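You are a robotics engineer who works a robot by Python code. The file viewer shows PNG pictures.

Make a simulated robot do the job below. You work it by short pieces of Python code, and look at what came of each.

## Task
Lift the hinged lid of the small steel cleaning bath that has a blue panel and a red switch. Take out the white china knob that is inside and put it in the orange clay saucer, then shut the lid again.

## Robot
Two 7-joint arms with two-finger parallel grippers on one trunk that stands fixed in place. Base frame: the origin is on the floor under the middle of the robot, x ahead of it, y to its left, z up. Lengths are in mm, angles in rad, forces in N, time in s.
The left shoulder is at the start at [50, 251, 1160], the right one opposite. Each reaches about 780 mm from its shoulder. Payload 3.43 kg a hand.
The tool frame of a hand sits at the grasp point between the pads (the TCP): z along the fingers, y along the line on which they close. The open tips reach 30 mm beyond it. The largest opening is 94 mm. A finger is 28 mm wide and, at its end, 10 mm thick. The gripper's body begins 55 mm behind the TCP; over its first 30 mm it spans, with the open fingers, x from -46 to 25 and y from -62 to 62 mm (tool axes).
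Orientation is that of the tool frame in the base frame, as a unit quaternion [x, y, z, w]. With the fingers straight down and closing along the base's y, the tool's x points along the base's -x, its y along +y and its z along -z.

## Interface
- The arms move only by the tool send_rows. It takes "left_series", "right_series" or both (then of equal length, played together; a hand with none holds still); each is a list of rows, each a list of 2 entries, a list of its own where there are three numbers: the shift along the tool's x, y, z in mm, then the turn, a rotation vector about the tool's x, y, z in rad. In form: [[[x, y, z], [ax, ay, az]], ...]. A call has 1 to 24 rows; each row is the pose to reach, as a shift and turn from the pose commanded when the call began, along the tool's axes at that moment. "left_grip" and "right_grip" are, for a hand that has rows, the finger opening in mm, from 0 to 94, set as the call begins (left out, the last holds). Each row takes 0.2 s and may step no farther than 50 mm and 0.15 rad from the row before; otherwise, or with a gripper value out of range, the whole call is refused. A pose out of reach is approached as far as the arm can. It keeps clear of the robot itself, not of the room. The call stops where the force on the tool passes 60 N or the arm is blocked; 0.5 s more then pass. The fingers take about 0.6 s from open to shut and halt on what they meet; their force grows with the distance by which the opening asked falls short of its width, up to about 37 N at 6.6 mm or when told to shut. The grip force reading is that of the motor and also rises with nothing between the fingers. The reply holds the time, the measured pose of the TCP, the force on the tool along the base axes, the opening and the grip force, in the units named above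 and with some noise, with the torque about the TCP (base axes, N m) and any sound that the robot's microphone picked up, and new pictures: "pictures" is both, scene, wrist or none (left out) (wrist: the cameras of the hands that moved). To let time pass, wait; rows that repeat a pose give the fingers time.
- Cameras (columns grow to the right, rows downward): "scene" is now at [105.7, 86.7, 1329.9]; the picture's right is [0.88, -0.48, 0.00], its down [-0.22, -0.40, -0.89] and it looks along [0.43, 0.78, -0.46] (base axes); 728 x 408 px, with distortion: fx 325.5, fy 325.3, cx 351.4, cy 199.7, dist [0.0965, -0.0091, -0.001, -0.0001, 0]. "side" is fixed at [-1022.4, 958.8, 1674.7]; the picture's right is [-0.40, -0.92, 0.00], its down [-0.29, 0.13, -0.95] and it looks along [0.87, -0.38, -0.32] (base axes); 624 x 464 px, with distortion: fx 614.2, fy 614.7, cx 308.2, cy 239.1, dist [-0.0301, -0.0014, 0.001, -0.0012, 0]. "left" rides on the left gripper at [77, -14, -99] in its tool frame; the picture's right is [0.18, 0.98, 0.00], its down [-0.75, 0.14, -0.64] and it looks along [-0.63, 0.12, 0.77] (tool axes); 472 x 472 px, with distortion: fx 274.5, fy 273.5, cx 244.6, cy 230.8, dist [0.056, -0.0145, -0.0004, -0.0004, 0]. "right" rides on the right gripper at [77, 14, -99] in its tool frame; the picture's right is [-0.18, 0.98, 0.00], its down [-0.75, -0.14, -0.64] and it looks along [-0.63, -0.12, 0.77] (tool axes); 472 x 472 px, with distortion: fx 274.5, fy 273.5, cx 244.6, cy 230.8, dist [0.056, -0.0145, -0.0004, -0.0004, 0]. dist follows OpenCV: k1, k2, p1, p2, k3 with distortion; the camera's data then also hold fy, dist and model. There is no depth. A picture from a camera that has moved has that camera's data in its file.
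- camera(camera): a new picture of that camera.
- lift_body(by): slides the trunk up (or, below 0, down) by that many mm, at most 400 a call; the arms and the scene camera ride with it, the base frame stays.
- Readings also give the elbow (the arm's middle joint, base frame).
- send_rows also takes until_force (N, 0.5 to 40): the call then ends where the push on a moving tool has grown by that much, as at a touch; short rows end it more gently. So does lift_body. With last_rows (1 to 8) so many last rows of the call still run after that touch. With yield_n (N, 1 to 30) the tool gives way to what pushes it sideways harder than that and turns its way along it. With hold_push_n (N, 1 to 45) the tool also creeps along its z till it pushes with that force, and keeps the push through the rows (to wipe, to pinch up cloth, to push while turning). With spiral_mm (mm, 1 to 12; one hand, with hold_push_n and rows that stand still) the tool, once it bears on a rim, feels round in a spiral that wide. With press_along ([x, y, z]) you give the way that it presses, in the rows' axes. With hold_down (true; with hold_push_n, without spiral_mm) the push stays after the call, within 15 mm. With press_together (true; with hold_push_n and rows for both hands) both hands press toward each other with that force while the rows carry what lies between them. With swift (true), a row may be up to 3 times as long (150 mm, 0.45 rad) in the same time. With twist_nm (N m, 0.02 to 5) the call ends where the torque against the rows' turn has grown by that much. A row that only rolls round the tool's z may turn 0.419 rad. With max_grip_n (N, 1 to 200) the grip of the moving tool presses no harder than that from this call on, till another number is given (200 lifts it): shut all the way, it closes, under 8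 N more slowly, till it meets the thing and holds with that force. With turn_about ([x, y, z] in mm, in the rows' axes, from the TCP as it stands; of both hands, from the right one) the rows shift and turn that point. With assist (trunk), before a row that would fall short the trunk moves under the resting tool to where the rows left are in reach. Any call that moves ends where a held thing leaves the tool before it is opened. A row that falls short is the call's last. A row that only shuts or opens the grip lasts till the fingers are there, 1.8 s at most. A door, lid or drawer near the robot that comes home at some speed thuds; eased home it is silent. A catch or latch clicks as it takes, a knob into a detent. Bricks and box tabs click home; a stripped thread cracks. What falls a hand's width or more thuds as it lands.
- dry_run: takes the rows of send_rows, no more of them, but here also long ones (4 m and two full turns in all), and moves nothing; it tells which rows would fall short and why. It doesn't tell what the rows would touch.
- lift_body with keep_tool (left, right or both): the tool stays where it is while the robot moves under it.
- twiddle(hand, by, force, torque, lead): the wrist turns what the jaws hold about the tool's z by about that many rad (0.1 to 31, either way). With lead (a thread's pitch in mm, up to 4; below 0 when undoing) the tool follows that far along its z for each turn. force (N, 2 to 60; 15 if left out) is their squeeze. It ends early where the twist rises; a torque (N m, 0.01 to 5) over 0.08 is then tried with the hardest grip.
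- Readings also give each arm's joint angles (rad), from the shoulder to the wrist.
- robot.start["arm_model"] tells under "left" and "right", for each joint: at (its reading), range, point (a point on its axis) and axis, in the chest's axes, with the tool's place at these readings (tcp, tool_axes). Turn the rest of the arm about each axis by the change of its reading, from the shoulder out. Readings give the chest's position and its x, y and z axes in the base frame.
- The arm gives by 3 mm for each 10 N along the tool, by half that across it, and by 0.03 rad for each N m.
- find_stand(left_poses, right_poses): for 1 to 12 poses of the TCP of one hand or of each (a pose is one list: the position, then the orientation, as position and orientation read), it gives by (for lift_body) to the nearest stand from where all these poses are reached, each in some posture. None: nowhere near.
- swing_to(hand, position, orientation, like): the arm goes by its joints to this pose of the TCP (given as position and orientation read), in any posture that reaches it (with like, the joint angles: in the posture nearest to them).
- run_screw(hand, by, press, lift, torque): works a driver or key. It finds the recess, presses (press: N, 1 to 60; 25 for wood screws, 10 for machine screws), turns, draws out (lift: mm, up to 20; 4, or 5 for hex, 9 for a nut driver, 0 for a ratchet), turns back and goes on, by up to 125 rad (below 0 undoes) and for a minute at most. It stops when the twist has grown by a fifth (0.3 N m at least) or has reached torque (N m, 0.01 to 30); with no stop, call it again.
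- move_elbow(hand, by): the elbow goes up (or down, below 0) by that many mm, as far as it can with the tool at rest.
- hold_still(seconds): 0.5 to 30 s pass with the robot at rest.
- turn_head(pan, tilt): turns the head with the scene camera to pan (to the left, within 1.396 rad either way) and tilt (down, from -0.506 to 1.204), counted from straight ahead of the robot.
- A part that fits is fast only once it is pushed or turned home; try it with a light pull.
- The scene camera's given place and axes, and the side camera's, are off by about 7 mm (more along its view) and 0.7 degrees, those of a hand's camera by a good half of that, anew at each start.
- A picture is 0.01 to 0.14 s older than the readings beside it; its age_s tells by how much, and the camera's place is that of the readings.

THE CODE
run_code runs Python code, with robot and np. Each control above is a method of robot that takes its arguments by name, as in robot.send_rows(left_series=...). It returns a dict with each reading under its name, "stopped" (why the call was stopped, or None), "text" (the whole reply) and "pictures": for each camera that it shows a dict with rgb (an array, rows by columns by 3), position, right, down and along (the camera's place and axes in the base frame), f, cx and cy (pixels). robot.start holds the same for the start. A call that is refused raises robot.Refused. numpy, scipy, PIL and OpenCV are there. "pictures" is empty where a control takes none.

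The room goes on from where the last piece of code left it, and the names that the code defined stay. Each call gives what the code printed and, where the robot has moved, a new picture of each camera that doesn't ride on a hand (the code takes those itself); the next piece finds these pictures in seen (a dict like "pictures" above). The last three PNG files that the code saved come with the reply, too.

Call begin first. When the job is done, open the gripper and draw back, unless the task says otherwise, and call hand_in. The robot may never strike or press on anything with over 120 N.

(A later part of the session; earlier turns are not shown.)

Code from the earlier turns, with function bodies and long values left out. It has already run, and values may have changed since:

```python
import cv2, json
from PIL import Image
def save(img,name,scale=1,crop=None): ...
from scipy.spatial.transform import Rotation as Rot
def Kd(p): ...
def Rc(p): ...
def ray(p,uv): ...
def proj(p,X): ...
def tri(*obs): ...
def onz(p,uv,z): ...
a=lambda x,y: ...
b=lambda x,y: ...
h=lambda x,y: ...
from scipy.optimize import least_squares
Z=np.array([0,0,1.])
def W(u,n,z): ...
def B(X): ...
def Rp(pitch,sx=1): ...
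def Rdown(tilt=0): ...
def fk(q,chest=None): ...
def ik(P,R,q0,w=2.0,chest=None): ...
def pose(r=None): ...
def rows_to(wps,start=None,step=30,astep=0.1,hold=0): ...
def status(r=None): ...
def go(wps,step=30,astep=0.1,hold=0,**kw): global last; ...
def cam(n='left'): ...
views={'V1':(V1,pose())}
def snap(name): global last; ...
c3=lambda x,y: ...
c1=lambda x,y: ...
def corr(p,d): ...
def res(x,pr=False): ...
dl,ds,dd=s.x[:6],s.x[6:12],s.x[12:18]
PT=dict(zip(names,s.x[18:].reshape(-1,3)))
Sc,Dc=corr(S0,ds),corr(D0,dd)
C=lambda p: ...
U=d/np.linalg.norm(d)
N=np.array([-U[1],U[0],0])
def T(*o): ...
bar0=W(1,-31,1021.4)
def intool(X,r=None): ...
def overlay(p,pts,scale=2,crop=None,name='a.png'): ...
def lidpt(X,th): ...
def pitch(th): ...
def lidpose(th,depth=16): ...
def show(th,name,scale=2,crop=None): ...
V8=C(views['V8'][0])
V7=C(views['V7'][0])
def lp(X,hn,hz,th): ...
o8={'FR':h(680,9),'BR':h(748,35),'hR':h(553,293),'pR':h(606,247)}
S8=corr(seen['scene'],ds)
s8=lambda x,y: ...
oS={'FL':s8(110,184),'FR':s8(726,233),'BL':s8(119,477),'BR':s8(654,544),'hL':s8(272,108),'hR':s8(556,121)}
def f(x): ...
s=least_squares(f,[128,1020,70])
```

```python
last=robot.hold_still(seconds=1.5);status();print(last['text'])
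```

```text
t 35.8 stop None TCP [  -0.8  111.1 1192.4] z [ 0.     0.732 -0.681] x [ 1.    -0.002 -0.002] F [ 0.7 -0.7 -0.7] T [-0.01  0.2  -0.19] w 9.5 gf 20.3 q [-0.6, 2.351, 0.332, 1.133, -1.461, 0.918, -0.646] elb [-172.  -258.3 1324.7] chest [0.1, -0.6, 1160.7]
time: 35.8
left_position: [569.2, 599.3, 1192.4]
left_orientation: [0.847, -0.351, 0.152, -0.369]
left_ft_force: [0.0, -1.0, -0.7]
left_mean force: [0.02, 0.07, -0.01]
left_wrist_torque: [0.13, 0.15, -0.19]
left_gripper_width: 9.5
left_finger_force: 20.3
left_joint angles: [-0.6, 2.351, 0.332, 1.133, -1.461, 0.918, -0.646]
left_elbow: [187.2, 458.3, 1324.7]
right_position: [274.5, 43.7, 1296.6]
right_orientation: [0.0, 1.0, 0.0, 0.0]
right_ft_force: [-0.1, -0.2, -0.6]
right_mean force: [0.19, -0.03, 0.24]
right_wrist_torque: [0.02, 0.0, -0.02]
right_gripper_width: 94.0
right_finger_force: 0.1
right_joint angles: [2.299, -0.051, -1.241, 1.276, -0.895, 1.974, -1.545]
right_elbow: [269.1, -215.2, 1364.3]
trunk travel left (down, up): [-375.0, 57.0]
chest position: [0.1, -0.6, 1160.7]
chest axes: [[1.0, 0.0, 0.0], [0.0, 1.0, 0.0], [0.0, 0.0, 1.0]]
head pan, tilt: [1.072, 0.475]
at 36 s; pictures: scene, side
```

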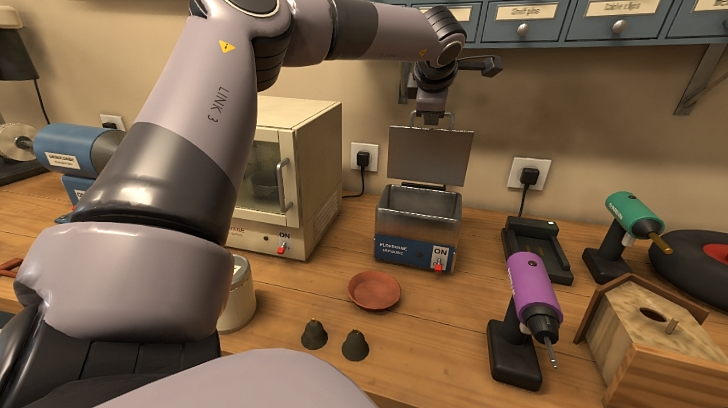

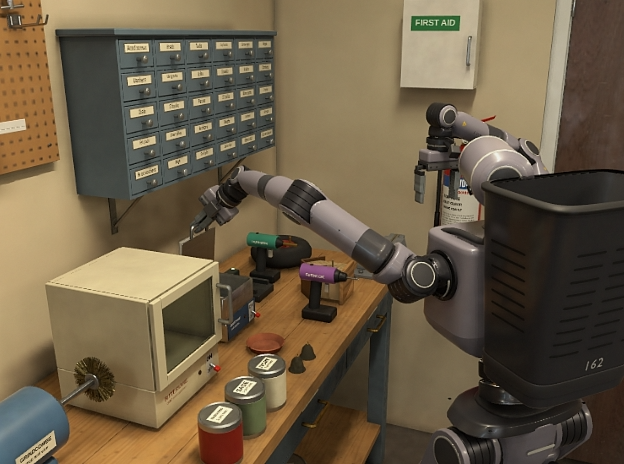

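```python
last=robot.send_rows(left_series=[[[0,0,0],[0,0,0]]]*6,left_grip=9.8,max_grip_n=200);status()
last=robot.hold_still(seconds=0.6);status()
```

```text
t 38.0 stop None TCP [  -0.6  111.1 1192.8] z [ 0.003  0.73  -0.684] x [ 1.    -0.002  0.002] F [-0.1 -0.5  0.4] T [ 0.02  0.06 -0.02] w 10.3 gf 1.6 q [-0.602, 2.351, 0.333, 1.127, -1.454, 0.922, -0.649] elb [-172.8 -258.7 1326.1] chest [0.1, -0.6, 1160.7]
t 38.5 stop None TCP [  -0.6  111.1 1192.8] z [ 0.004  0.73  -0.684] x [ 1.    -0.005  0.001] F [ 0.6 -0.5  0.1] T [ 0.04  0.08 -0.05] w 10.4 gf 2.9 q [-0.6, 2.351, 0.333, 1.127, -1.456, 0.92, -0.651] elb [-172.8 -258.7 1326.1] chest [0.1, -0.7, 1160.7]
at 39 s; pictures: scene, side
```

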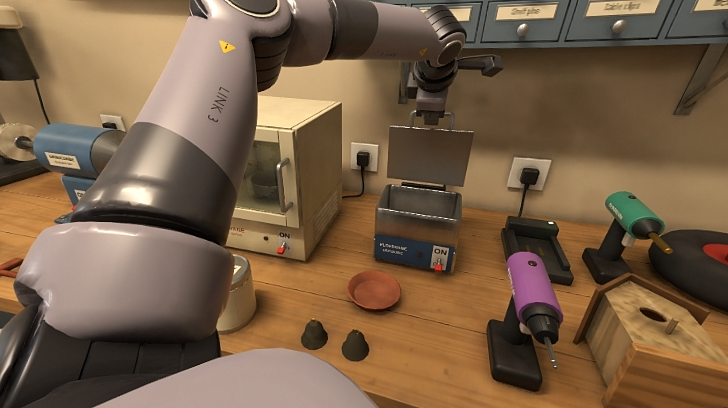

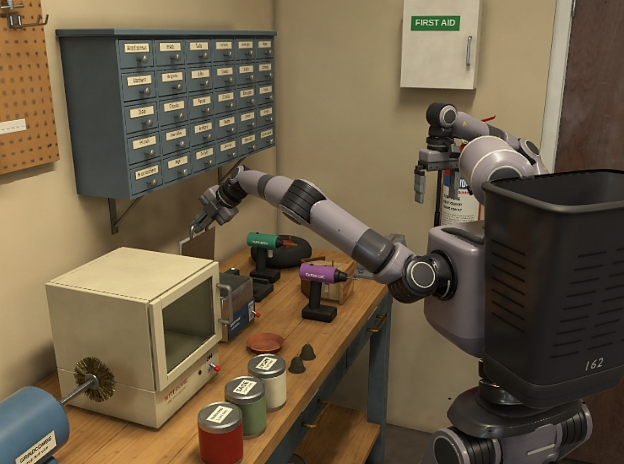

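```python
def fit_th():
    ths=np.arange(-3,130,.1);ys=[abs((pose()[1].T@(lidpt(bar0,t)-pose()[0]))[1])+0.02*np.linalg.norm(lidpt(bar0,t)-pose()[0]) for t in ths]
    t=ths[int(np.argmin(ys))];return t,intool(lidpt(bar0,t))
th0,off=fit_th();print(th0,off)
def lidpose2(th,off,p=None):
    R=Rp(pitch(th) if p is None else p,1);return lidpt(bar0,th)-R@np.array([0,0,off[2]])-1.0*U,R
go([lidpose2(t,off) for t in np.arange(th0+1,100.1,1)],hold=3,until_force=3)
th,off1=fit_th();print(th,off1)
show(th,'V10')
```

```text
86.00000000000009 [ 1.6 -0.1 14.4]
t 42.1 stop None TCP [   0.7  150.  1191.2] z [-0.005  0.723 -0.691] x [ 1.     0.003 -0.003] F [-0.8 -0.1  1.9] T [-0.01  0.05 -0.14] w 10.2 gf 4.3 q [-0.812, 2.402, 0.44, 0.808, -1.312, 0.925, -0.855] elb [-136.7 -239.8 1301. ] chest [-0.1, -0.7, 1160.7]
99.8000000000001 [ 0.4  0.1 15.1]
at 42 s; pictures: scene, side, a.png
```

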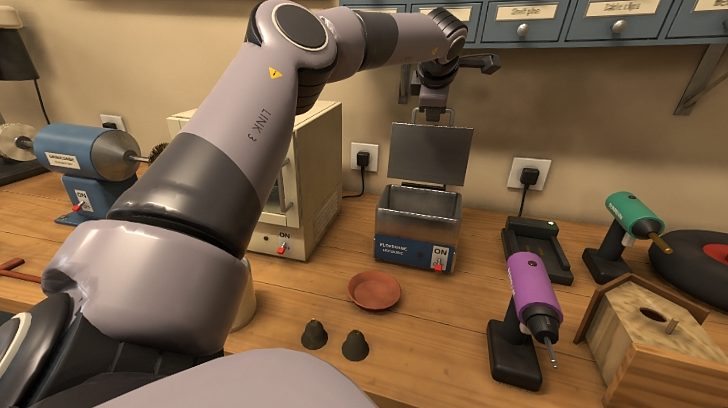

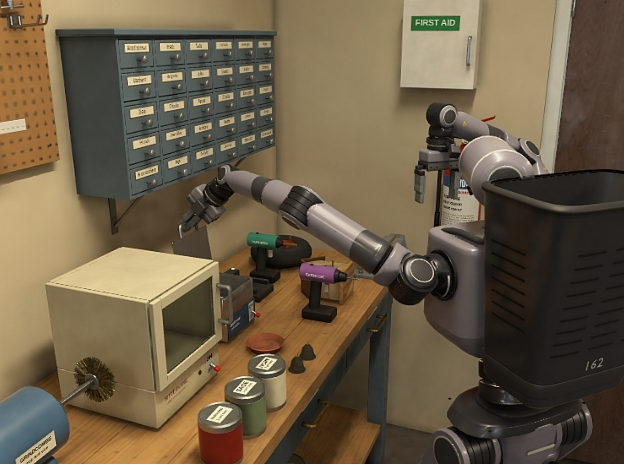

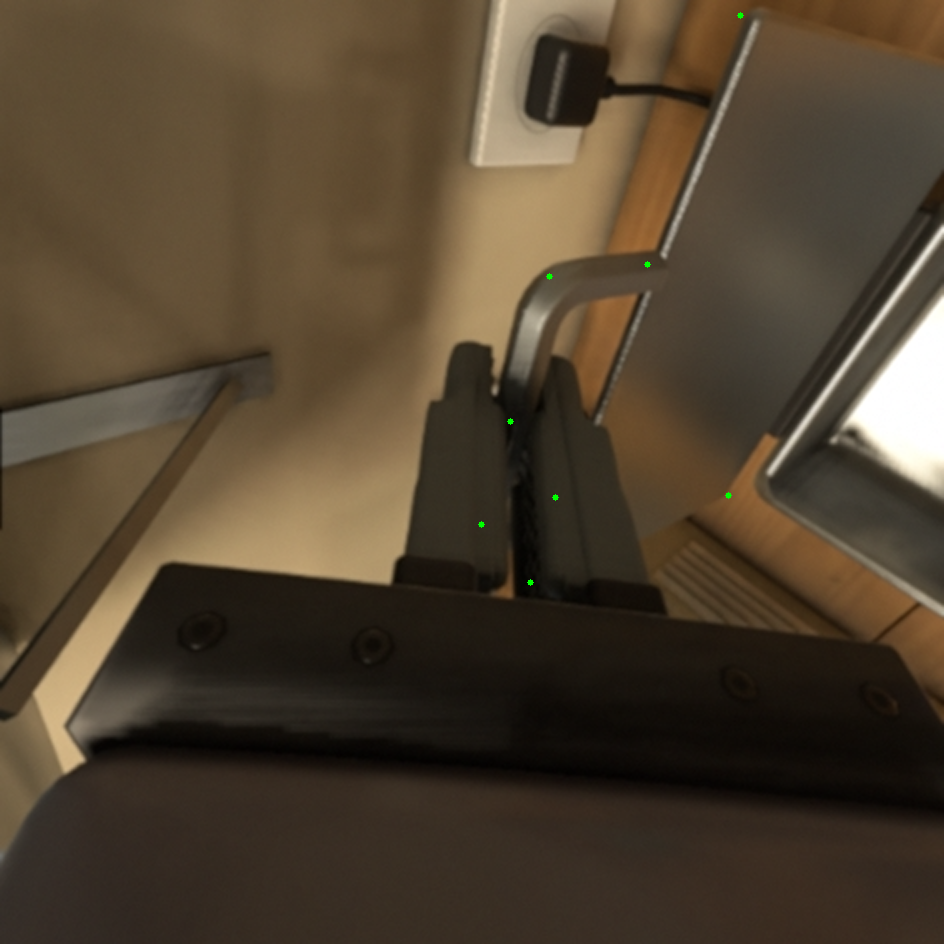

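```python
go([lidpose2(t,off,44-(t-100)*0.15) for t in np.arange(100.5,110.1,.5)],hold=3,until_force=2.5)
th,off1=fit_th();print(th,off1)
print(last['text'][:500])
show(th,'V11')
```

```text
t 43.2 stop stopped in row 3 (left hand): the force on the tool changed by as much as was asked; the commanded pose now lies on the row's line, as far along as the tool got TCP [   0.9  153.8 1191.7] z [-0.004  0.72  -0.694] x [ 1.     0.003 -0.002] F [-0.8 -0.4  2.1] T [ 0.01  0.05 -0.09] w 10.2 gf 4.8 q [-0.833, 2.407, 0.454, 0.773, -1.293, 0.934, -0.885] elb [-131.6 -238.7 1296.7] chest [-0.1, -0.8, 1160.7]
101.70000000000009 [ 0.1  0.1 17.2]
time: 43.2
left_position: [600.5, 628.3, 1191.7]
left_orientation: [0.851, -0.35, 0.148, -0.362]
left_ft_force: [-0.8, 0.3, 2.1]
left_wrist_torque: [0.04, 0.03, -0.09]
left_gripper_width: 10.2
left_finger_force: 4.8
left_joint angles: [-0.833, 2.407, 0.454, 0.773, -1.293, 0.934, -0.885]
left_elbow: [229.7, 443.7, 1296.7]
right_position: [274.3, 43.5, 1296.7]
right_orientation: [0.0, 1.0, 0.001, 0.0]
right_ft_force: [-0.5, -0.2, 0.5]
right_wrist_torque: [-0.02, 0.01, 0.02]
right_gripper_width: 94
at 43 s; pictures: scene, side, a.png
```

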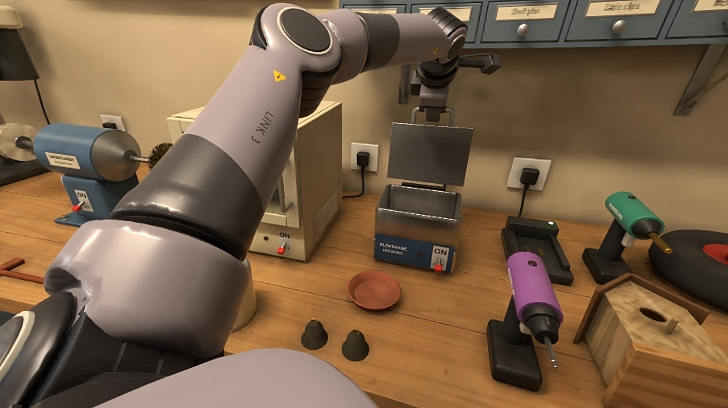

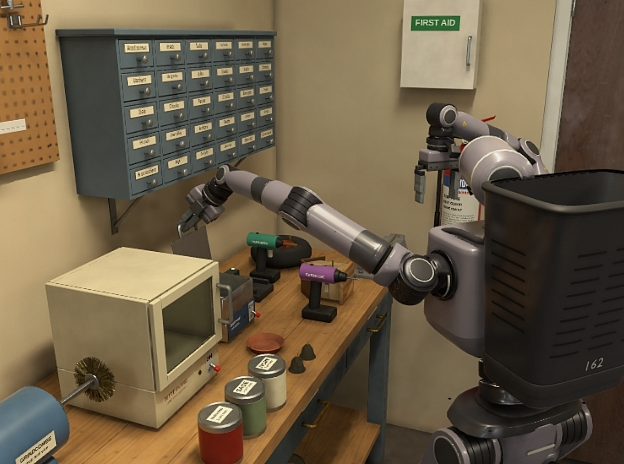

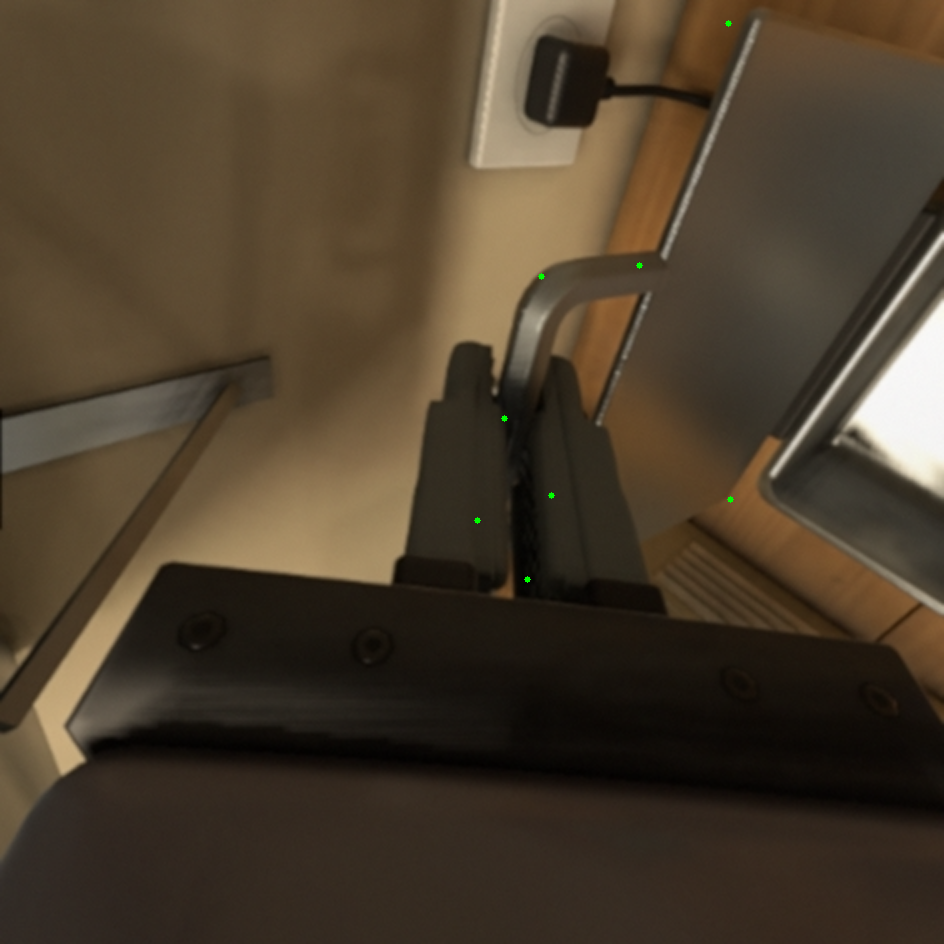

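```python
def meanF(r=None):
    r=r or last
    return (np.array([U,N,Z])@r['left_mean force']).round(2) if 'left_mean force' in r else None
def shift(d,k=4,hold=4,**kw):
    global last
    P,R=pose();v=R.T@(d[0]*U+d[1]*N+d[2]*Z)
    rows=[[(v*(i+1)/k).tolist(),[0,0,0]] for i in range(k)];rows+=[rows[-1]]*hold
    last=robot.send_rows(left_series=rows,**kw);return last
last=robot.hold_still(seconds=.8);print(meanF())
tha=100.3
for i in range(8):
    t=np.radians(tha+.5);shift([0,2.8*np.sin(t),2.8*np.cos(t)],k=4,hold=4,until_force=3.5);tha+=1
    st=last['stopped']
    if st: last=robot.hold_still(seconds=.8)
    F=meanF();print(tha,B(pose()[0]),F,last['left_finger_force'],st)
    if st or F[1]<-1.5 or np.linalg.norm(F)>4.5: break
show(tha,'V12')
```

```text
[-0.1   0.94  3.22]
101.3 [   0.7  154.8 1190.2] [0.52 0.49 2.85] 4.6 None
102.3 [   1.7  156.8 1189. ] [ 0.45 -2.62  1.77] 4.1 None
at 48 s; pictures: scene, side, a.png
```

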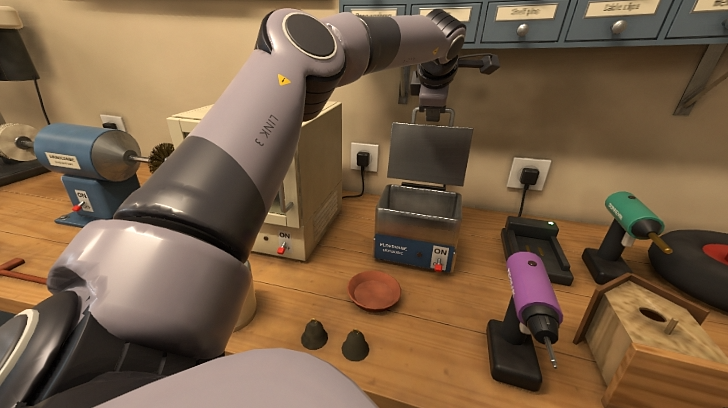

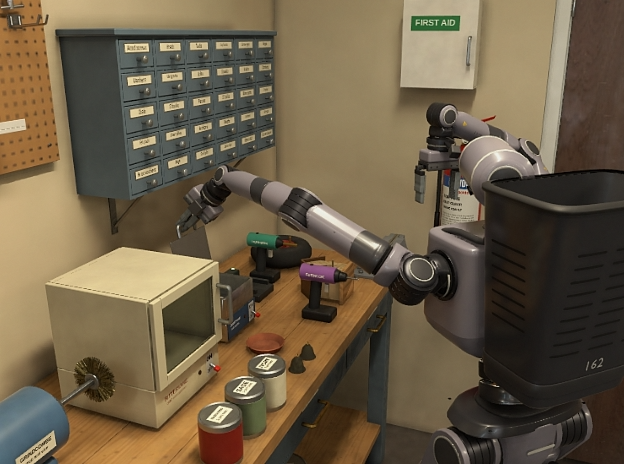

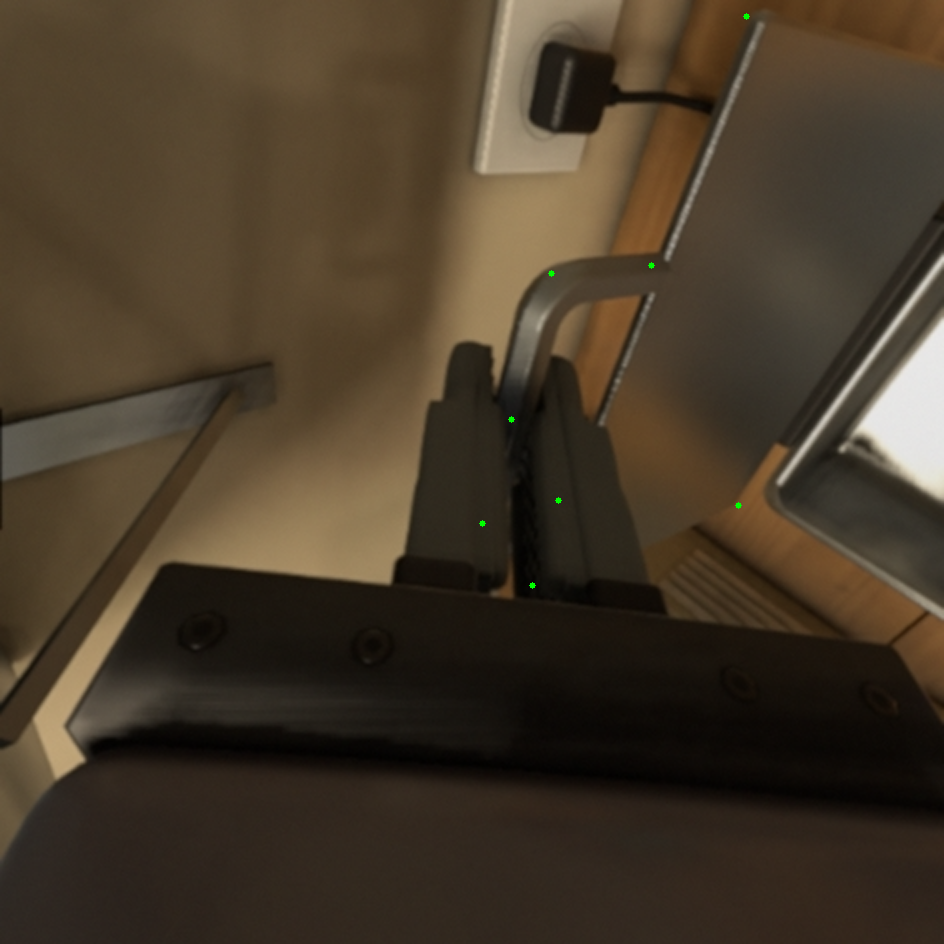

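```python
open_pose=pose()
last=robot.send_rows(left_series=[[[0,0,0],[0,0,0]]]*8,left_grip=18);status();print(meanF())
show(101,'V13')
```

```text
t 49.8 stop None TCP [   0.5  159.6 1188.5] z [ 0.005  0.719 -0.695] x [ 1.    -0.002  0.006] F [-0.1 -0.3  0.5] T [0.   0.   0.01] w 18.4 gf 0.0 q [-0.866, 2.41, 0.473, 0.723, -1.271, 0.929, -0.92] elb [-125.  -237.2 1297.2] chest [0.1, -0.6, 1160.7]
[ 0.03 -0.69  0.43]
at 50 s; pictures: scene, side, a.png
```

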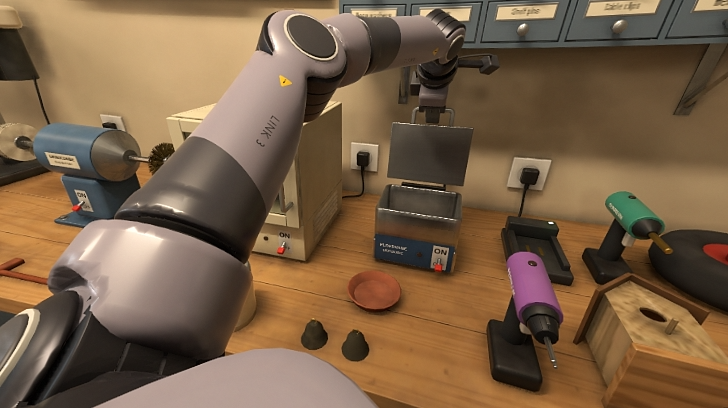

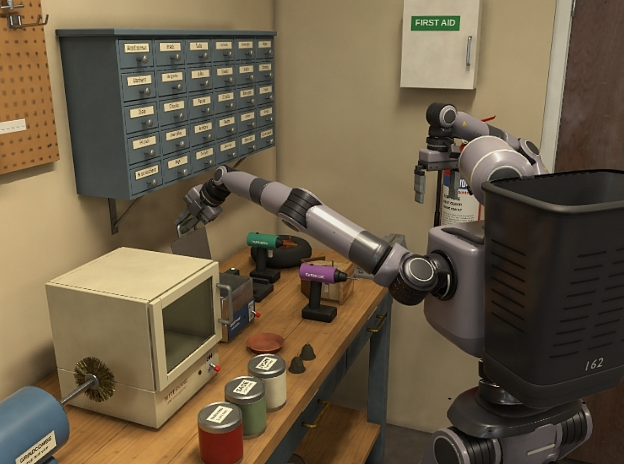

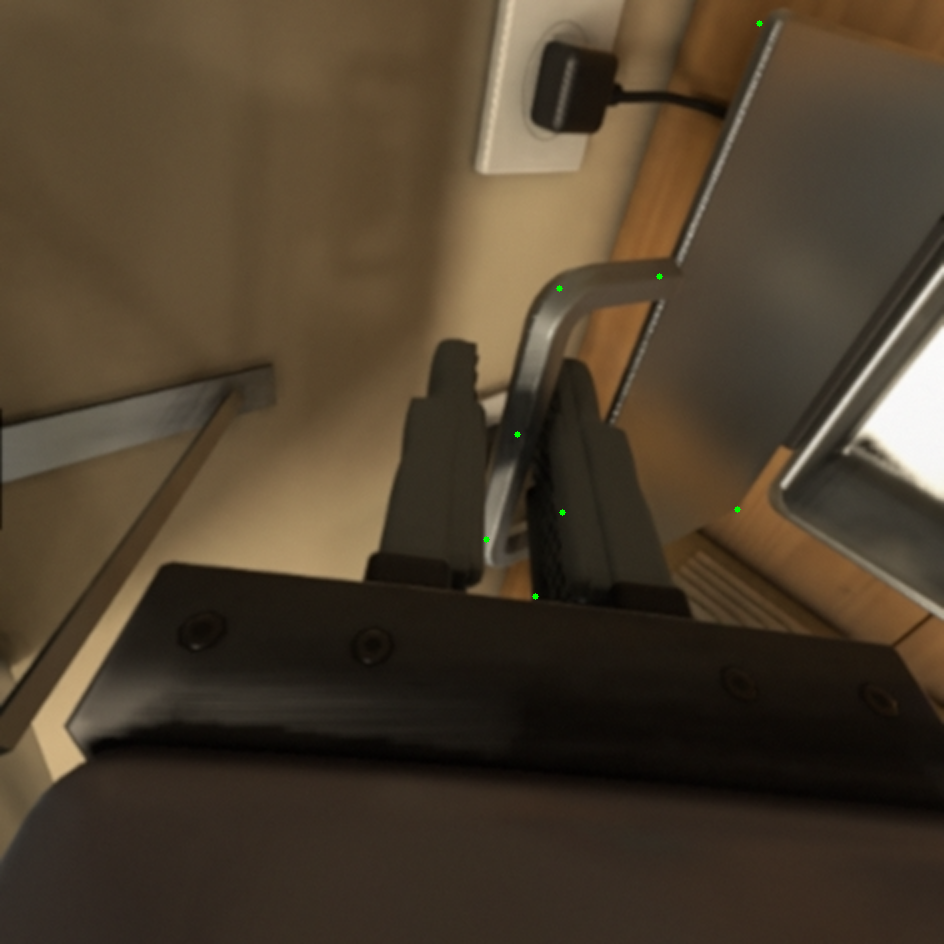

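```python
last=robot.send_rows(left_series=[[[0,1.3*i,-0.7*i],[0,0,0]] for i in (1,2,3)]+[[[0,3.9,-2.1],[0,0,0]]]*8);status();print(meanF())
print(intool(lidpt(bar0,100)))
show(100,'V14')
```

```text
t 52.0 stop None TCP [  -0.8  156.1 1186.8] z [ 0.005  0.719 -0.695] x [ 1.    -0.002  0.006] F [-0.2 -0.8 -0.2] T [ 0.    0.03 -0.03] w 18.4 gf 0.0 q [-0.838, 2.402, 0.456, 0.771, -1.29, 0.92, -0.888] elb [-134.9 -239.4 1300.4] chest [0.1, -0.6, 1160.7]
[-0.14 -0.01  0.  ]
[1.8 0.8 8.1]
at 52 s; pictures: scene, side, a.png
```

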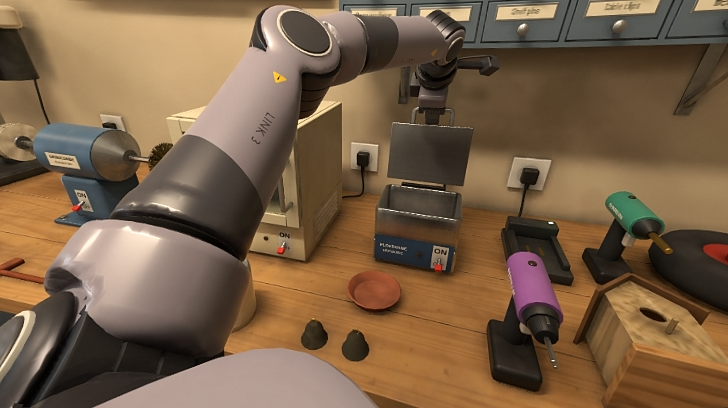

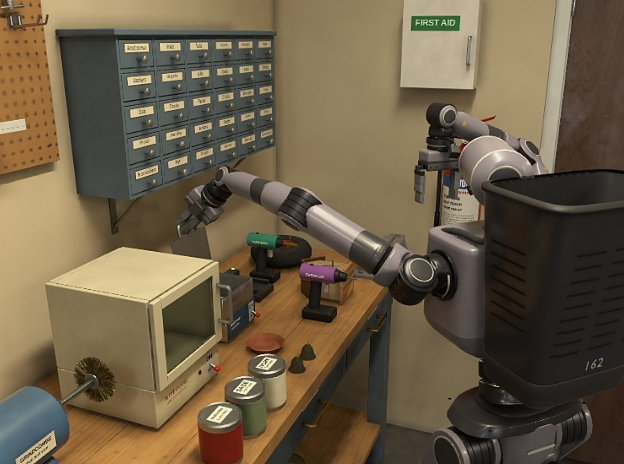

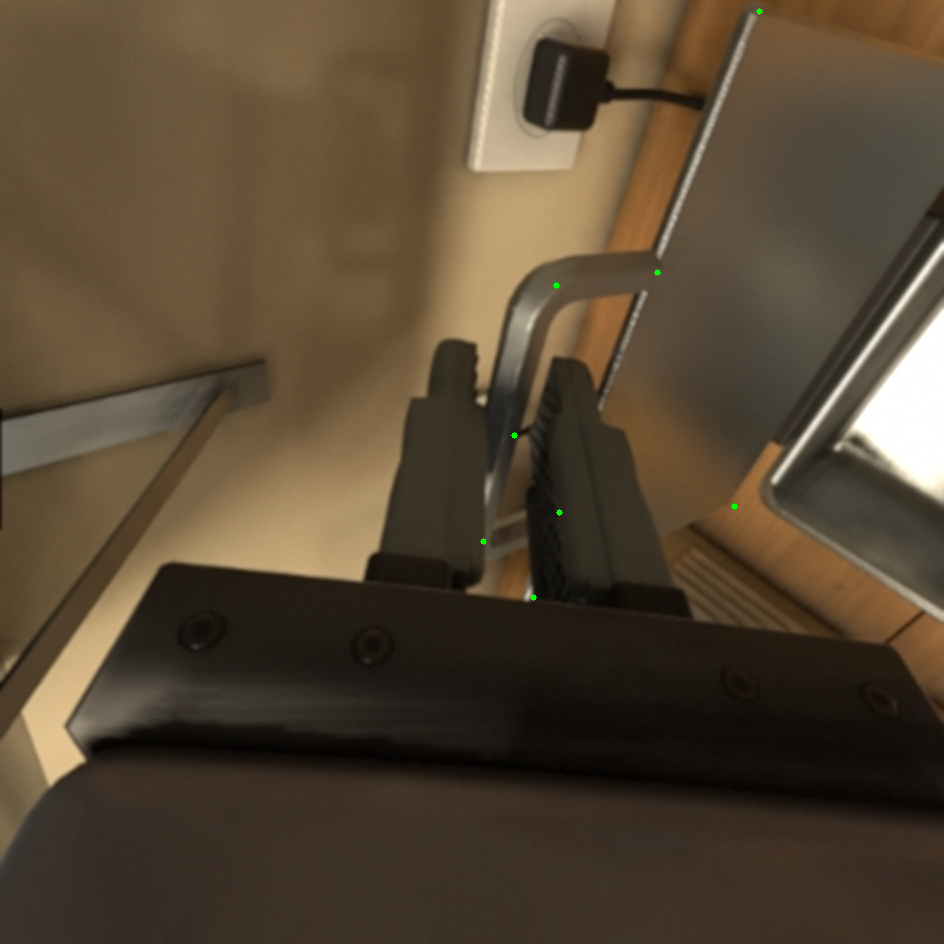

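```python
free_pose=pose()
last=robot.send_rows(left_series=[[[0,-1.0,-4*i],[0,0,0]] for i in range(1,11)]+[[[0,-1,-40],[0,0,0]]]*2,until_force=4);status()
Va=snap('V15')
if not last['stopped']:
    go([(W(0,60,1205),Rp(50,1))],step=15,hold=2)
    show(100.5,'V16')
```

```text
t 54.6 stop None TCP [  -0.8  126.5 1214.1] z [ 0.005  0.719 -0.695] x [ 1.    -0.002  0.006] F [0.5 0.6 0.5] T [ 0.01  0.01 -0.02] w 18.4 gf 0.1 q [-0.674, 2.391, 0.396, 0.941, -1.344, 0.97, -0.803] elb [-152.4 -255.9 1323.2] chest [0.1, -0.5, 1160.7]
t 56.3 stop None TCP [   2.1   60.4 1206.5] z [-0.004  0.643 -0.766] x [ 1.     0.004 -0.002] F [ 0.   0.  -0.1] T [-0.03  0.01  0.02] w 18.4 gf 0.0 q [-0.454, 2.354, 0.311, 1.265, -1.375, 1.082, -0.642] elb [-191.3 -277.7 1345.5] chest [0.0, -0.6, 1160.7]
at 56 s; pictures: scene, side, a.png
```

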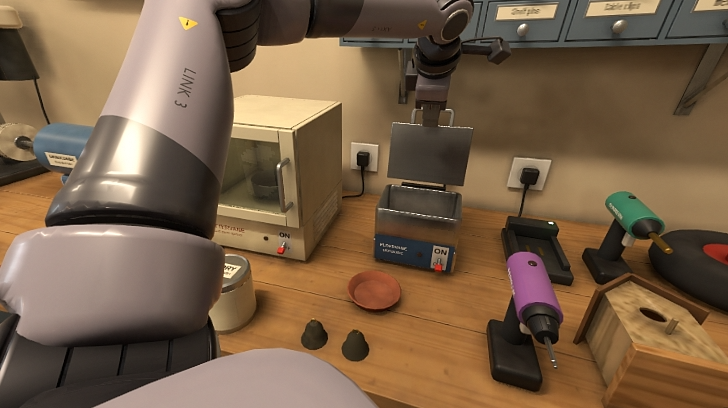

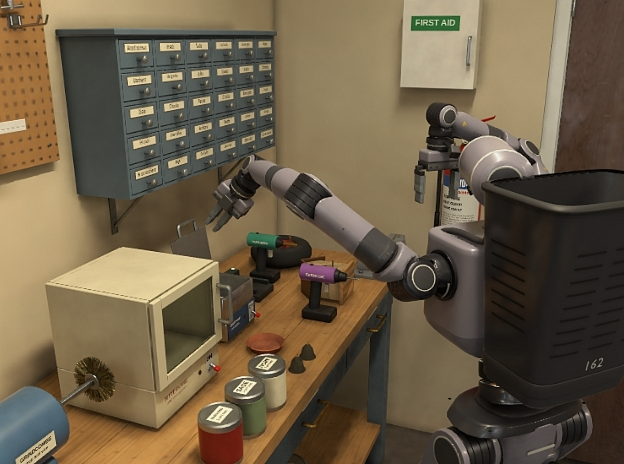

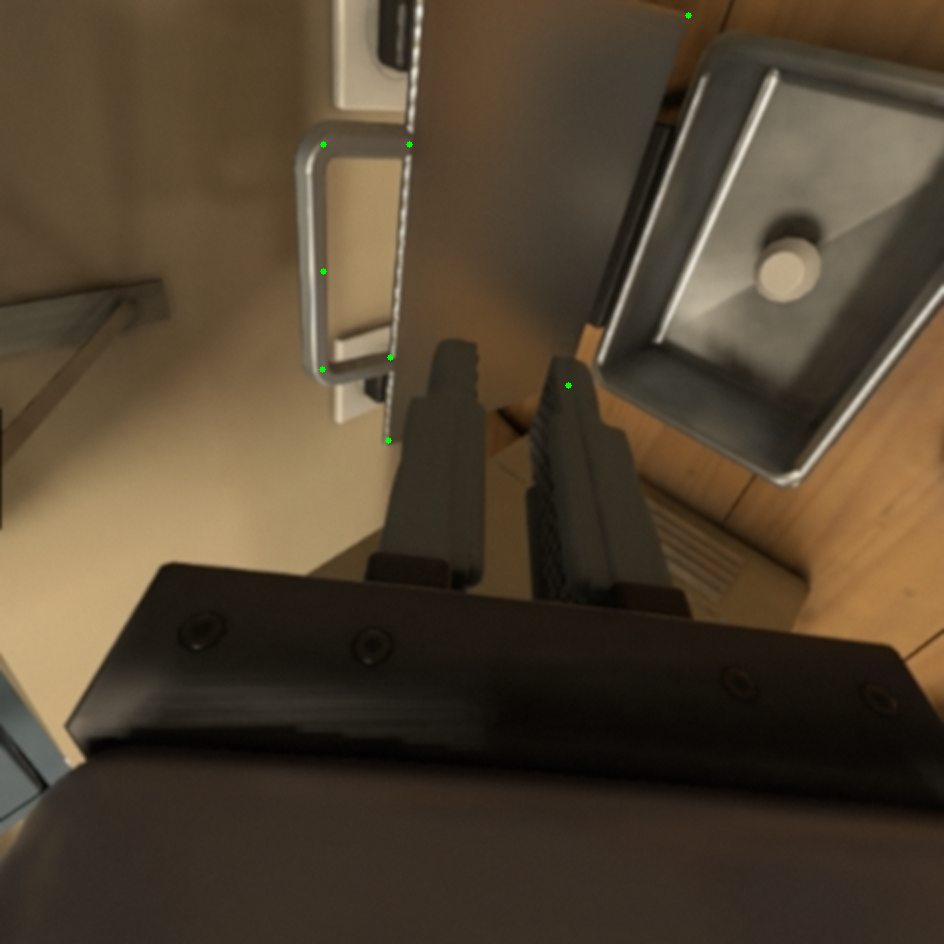

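```python
go([(W(0,10,1150),Rp(80,1))],step=15,astep=.07)
go([(W(0,25,1120),Rdown(0))],step=15,astep=.1,hold=2,left_grip=60)
V=snap('K1');save(V['rgb'],'a.png',2)
go([(W(0,62,1075),Rdown(0))],step=12,astep=.1,hold=2)
V=snap('K2');save(V['rgb'],'b.png',2)
```

```text
t 58.3 stop None TCP [  -0.2    9.2 1151.9] z [-0.001  0.17  -0.985] x [ 1.    -0.001 -0.001] F [-0.1 -0.6  0. ] T [ 0.02  0.02 -0.01] w 18.4 gf 0.1 q [-0.632, 2.339, 0.426, 1.061, -0.993, 1.452, -0.88] elb [-171.1 -255.5 1321.9] chest [0.0, -0.6, 1160.7]
t 62.0 stop None TCP [  -1.7   27.3 1117.9] z [-0.002  0.001 -1.   ] x [ 0.003 -1.    -0.001] F [-0.4 -0.8 -0.4] T [-0.01  0.01  0.01] w 60.4 gf 0.0 q [-0.925, 2.361, 0.634, 0.728, -0.956, 1.628, -2.601] elb [-135.1 -227.6 1280.4] chest [0.1, -0.7, 1160.7]
t 64.1 stop None TCP [   1.2   59.8 1075.2] z [ 0.004  0.005 -1.   ] x [-0.004 -1.    -0.005] F [ 0.1 -0.1  0.5] T [-0.02  0.01  0.  ] w 60.4 gf 0.1 q [-1.154, 2.56, 0.065, 0.342, -0.279, 1.581, -2.88] elb [ -69.3 -218.9 1239.2] chest [-0.3, -0.4, 1157.8]
at 64 s; pictures: scene, side, a.png, b.png
```

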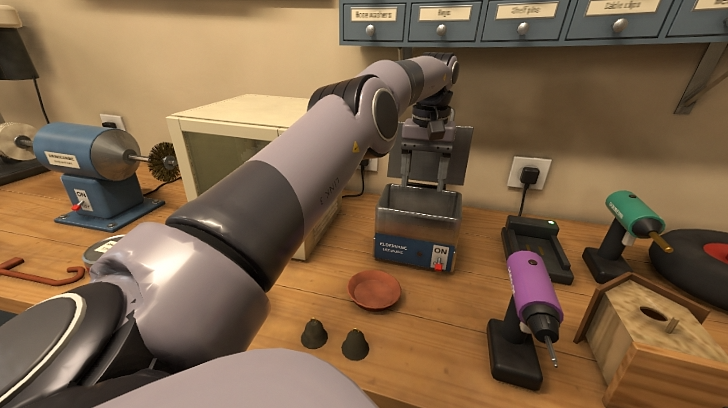

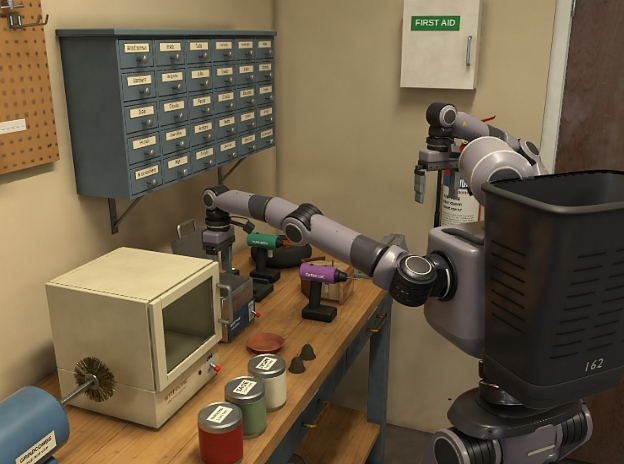

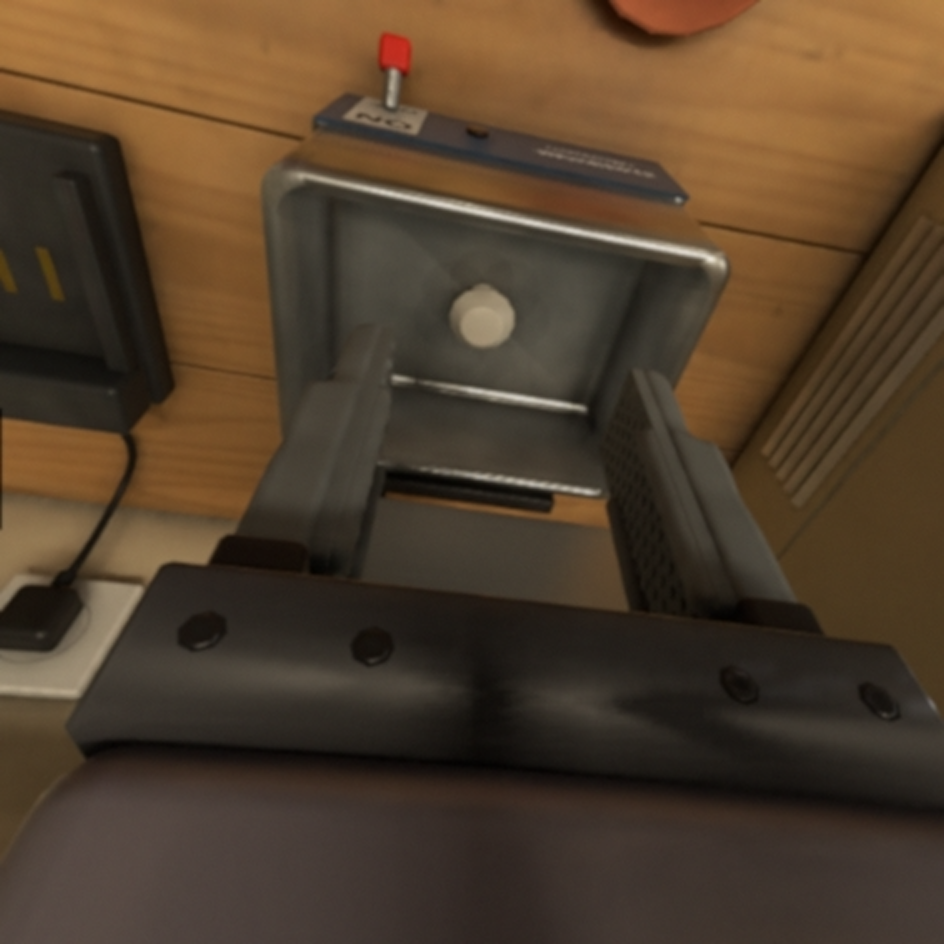

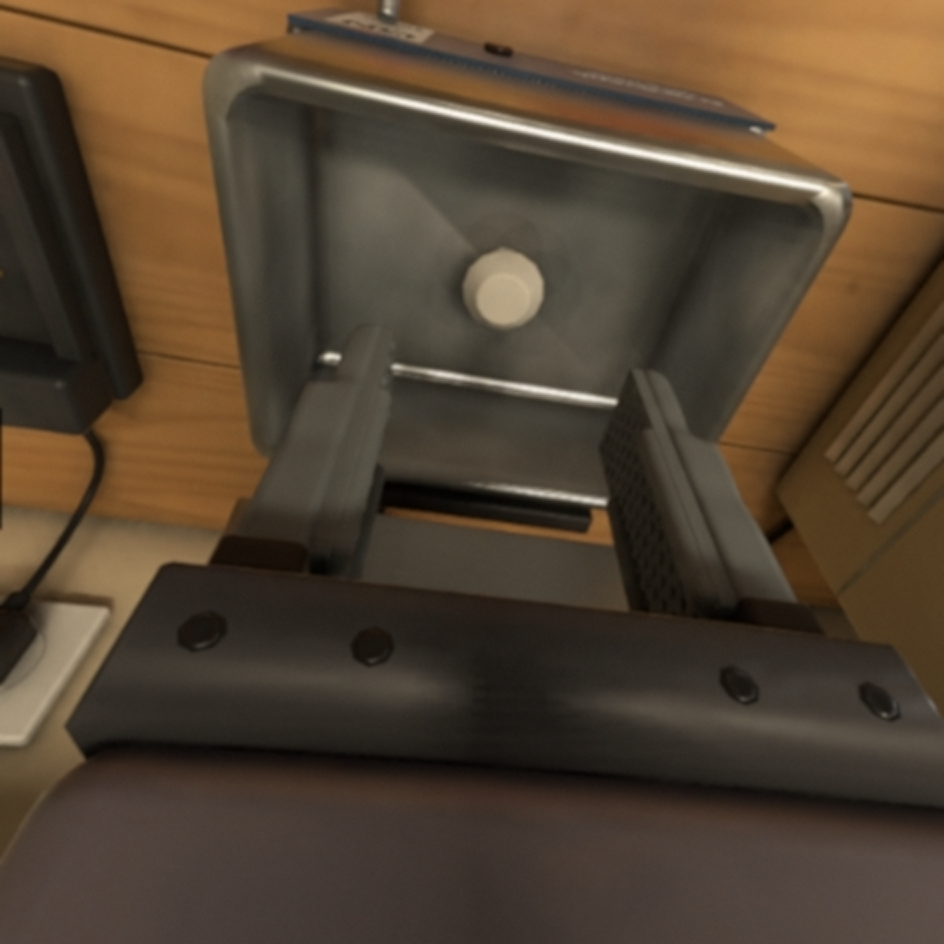

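```python
kn=W(-1.6,66.6,960)
tiles=[];orig={}
for n in ['V7','V8','V16','K1','K2']:
    p=C(views[n][0]);u,v=proj(p,kn)[0];x0,y0=int(u)-30,int(v)-30;orig[n]=(x0,y0)
    t=cv2.resize(p['rgb'][y0:y0+60,x0:x0+60],None,fx=8,fy=8,interpolation=cv2.INTER_CUBIC)
    t=np.clip(t.astype(float)*1.3,0,255).astype(np.uint8);tiles.append(t)
tiles.append(np.zeros_like(tiles[0]))
Image.fromarray(np.vstack([np.hstack(tiles[:3]),np.hstack(tiles[3:])])).save('a.png')
print(orig)
CV={n:C(v[0]) for n,v in views.items()}
print('floor BL',T((CV['V8'],h(703,382)),(CV['V16'],h(659,341)),(CV['K1'],h(588,411))))
print('floor BR',T((CV['V8'],h(850,96)),(CV['V16'],h(774,72)),(CV['K2'],h(324,358))))
print('rim FL',T((CV['V8'],h(835,556)),(CV['V16'],h(792,480)),(CV['K1'],h(718,262)),(CV['K2'],h(835,193))))
```

```text
{'V7': (310, 109), 'V8': (394, 126), 'V16': (361, 104), 'K1': (213, 127), 'K2': (223, 112)}
floor BL (array([-68.7, 115.3, 955.6]), [0.2, 0.8, 0.9])
floor BR (array([ 73.3, 116.4, 953.1]), [0.6, 0.8, 1.0])
rim FL (array([ -75.5,    5.2, 1017. ]), [0.6, 0.3, 0.4, 0.8])
at 64 s; pictures: a.png
```

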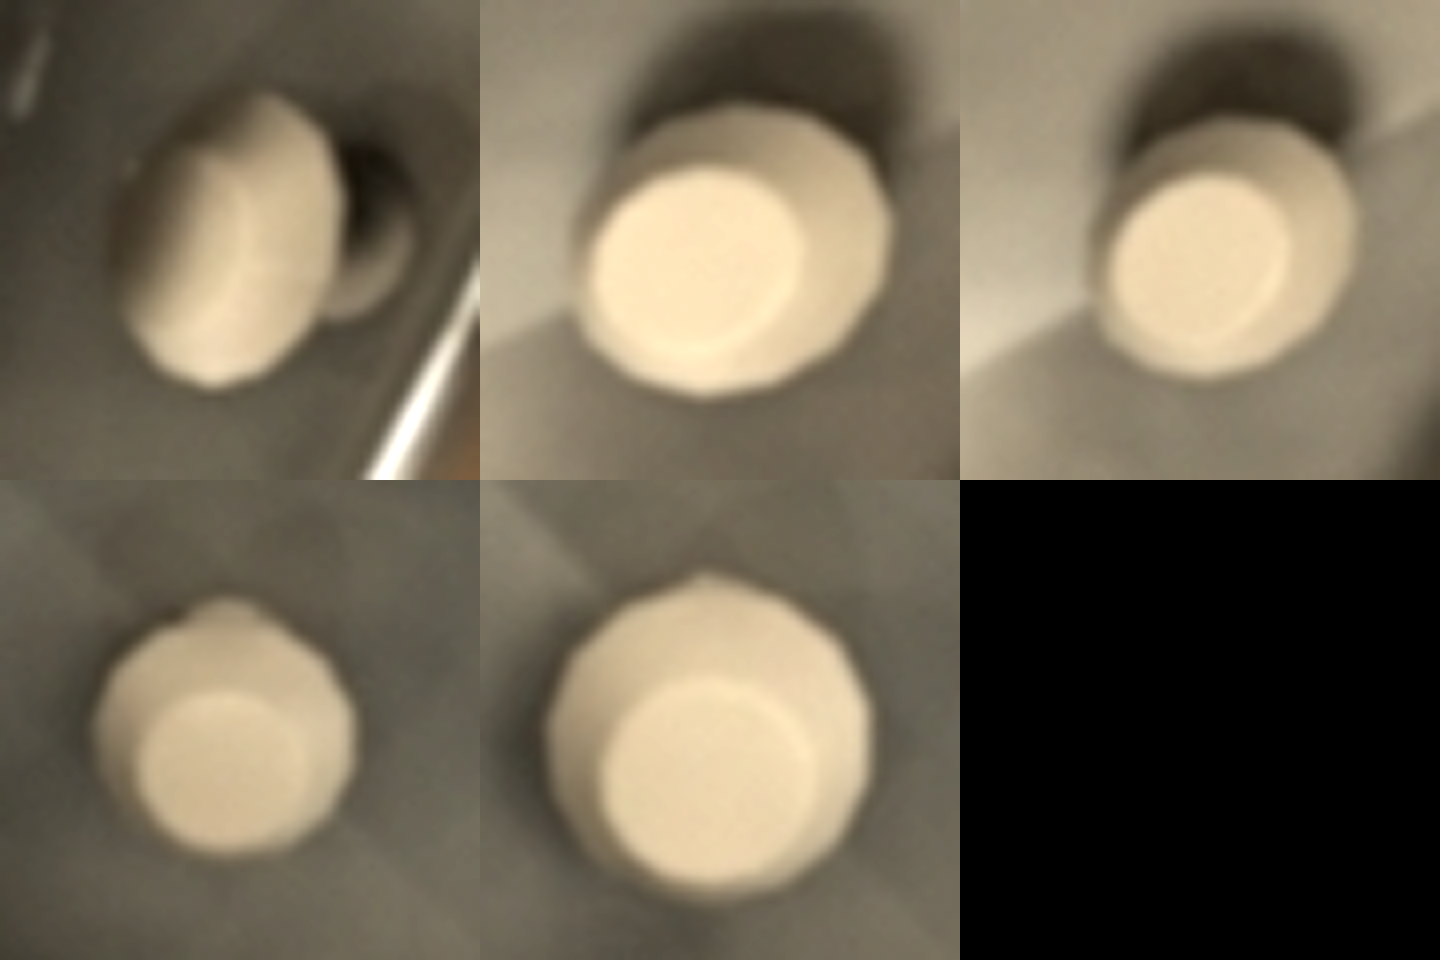

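```python
idx={n:i for i,n in enumerate(['V7','V8','V16','K1','K2'])}
def tp(n,x,y):
    i=idx[n];return (orig[n][0]+(x-480*(i%3)+.5)/8-.5,orig[n][1]+(y-480*(i//3)+.5)/8-.5)
top=[('V7',185,240),('V8',698,260),('V16',1200,259),('K1',222,772),('K2',709,781)]
ring=[('V7',232,240),('V8',735,250),('V16',1224,248),('K1',225,735),('K2',710,740)]
for L in (top,ring): print(T(*[(CV[n],tp(n,x,y)) for n,x,y in L]))
Xr,_=tri(*[(CV[n],tp(n,x,y)) for n,x,y in ring])
print('dia',np.linalg.norm(onz(CV['K2'],tp('K2',548,735),Xr[2])-onz(CV['K2'],tp('K2',873,745),Xr[2])))
print('foot front',[B(onz(CV['K1'],tp('K1',228,597),z)) for z in (935,940,945,950)])
print('foot V7',[B(onz(CV['V7'],tp('V7',352,232),z)) for z in (935,940,945,950)])
# saucer rim fit
def rimpts(n,box,thr=None):
    img=views[n][0]['rgb'];return img
rimobs={'V2':[(528,145),(560,215),(630,237),(720,200),(772,110),(750,50),(665,21),(570,60)],
'V3':[(580,375),(610,325),(670,304),(725,320),(750,370),(630,442)],
'V4':[(672,390),(700,335),(765,310),(840,335),(886,410),(860,470)],
'V1':[(528,80),(555,160),(612,186),(690,155),(745,50)]}
def f(x):
    out=[]
    for n,L in rimobs.items():
        for uv in L:
            o,v=ray(CV[n],h(*uv));X=o+v*(x[2]-o[2])/v[2];out.append(np.linalg.norm(X[:2]-x[:2])-x[3])
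    return out
s=least_squares(f,[*W(-57,-103,900),50]);print('saucer rim',B(s.x[:3]),s.x[3],np.round(s.fun,1));sau=s.x
print('saucer floor',T((CV['V2'],h(645,118)),(CV['V3'],h(660,373)),(CV['V1'],h(632,62)),(Sc,a(270,760))))
```

```text
(array([  0.6,  65.1, 974.4]), [0.9, 0.4, 0.4, 1.0, 0.8])
(array([  0.7,  64.1, 967.4]), [0.6, 0.2, 0.1, 0.7, 0.8])
dia 31.460769221365286
foot front [array([  2.1,  60.4, 935. ]), array([  2.4,  58.3, 940. ]), array([  2.7,  56.3, 945. ]), array([  2.9,  54.3, 950. ])]
foot V7 [array([ -4. ,  72.5, 935. ]), array([ -2.1,  69. , 940. ]), array([ -0.4,  65.4, 945. ]), array([  1.3,  61.9, 950. ])]
saucer rim [ -58.8 -102.7  897.2] 51.0286244112117 [-0.9 -1.1  0.5 -0.7  0.7  1.   0.8  0.7 -1.3 -0.9 -0.3  0.6  1.3 -0.2
  0.8  1.6  0.6 -0.9 -0.  -2.6 -0.2  0.4  0.6  0.5 -1. ]
saucer floor (array([ -59. , -104.7,  885.3]), [3.6, 0.5, 0.5, 2.8])
at 64 s; pictures: none, as the robot has not moved
```

```python
Kc=W(0.7,64.5,967.4)
Rg=Rdown(8)
Pg=Kc-17*Rg[:,2]
print(B(Pg))
print(robot.dry_run(left_series=rows_to([(Pg+Z*45,Rg),(Pg,Rg)],step=10))['text'])
go([(Pg+Z*45,Rg)],step=8,astep=.03,hold=3,left_grip=52)
V=snap('K3');overlay(C(V),[Kc,Kc+7*Z]);print(intool(Kc))
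```

```text
[  0.7  62.1 984.2]
every row is in reach
t 66.0 stop None TCP [  -0.4   62.8 1029.7] z [ 0.002  0.135 -0.991] x [ 0.001 -0.991 -0.135] F [ 0.5 -0.1 -0.3] T [-0.02 -0.02  0.02] w 52.9 gf 0.1 q [-0.99, 2.471, 0.15, 0.794, -0.553, 1.192, -2.71] elb [-107.2 -226.8 1271.3] chest [0.2, -0.2, 1159.8]
[ 6.8 -1.  62. ]
at 66 s; pictures: scene, side, a.png
```

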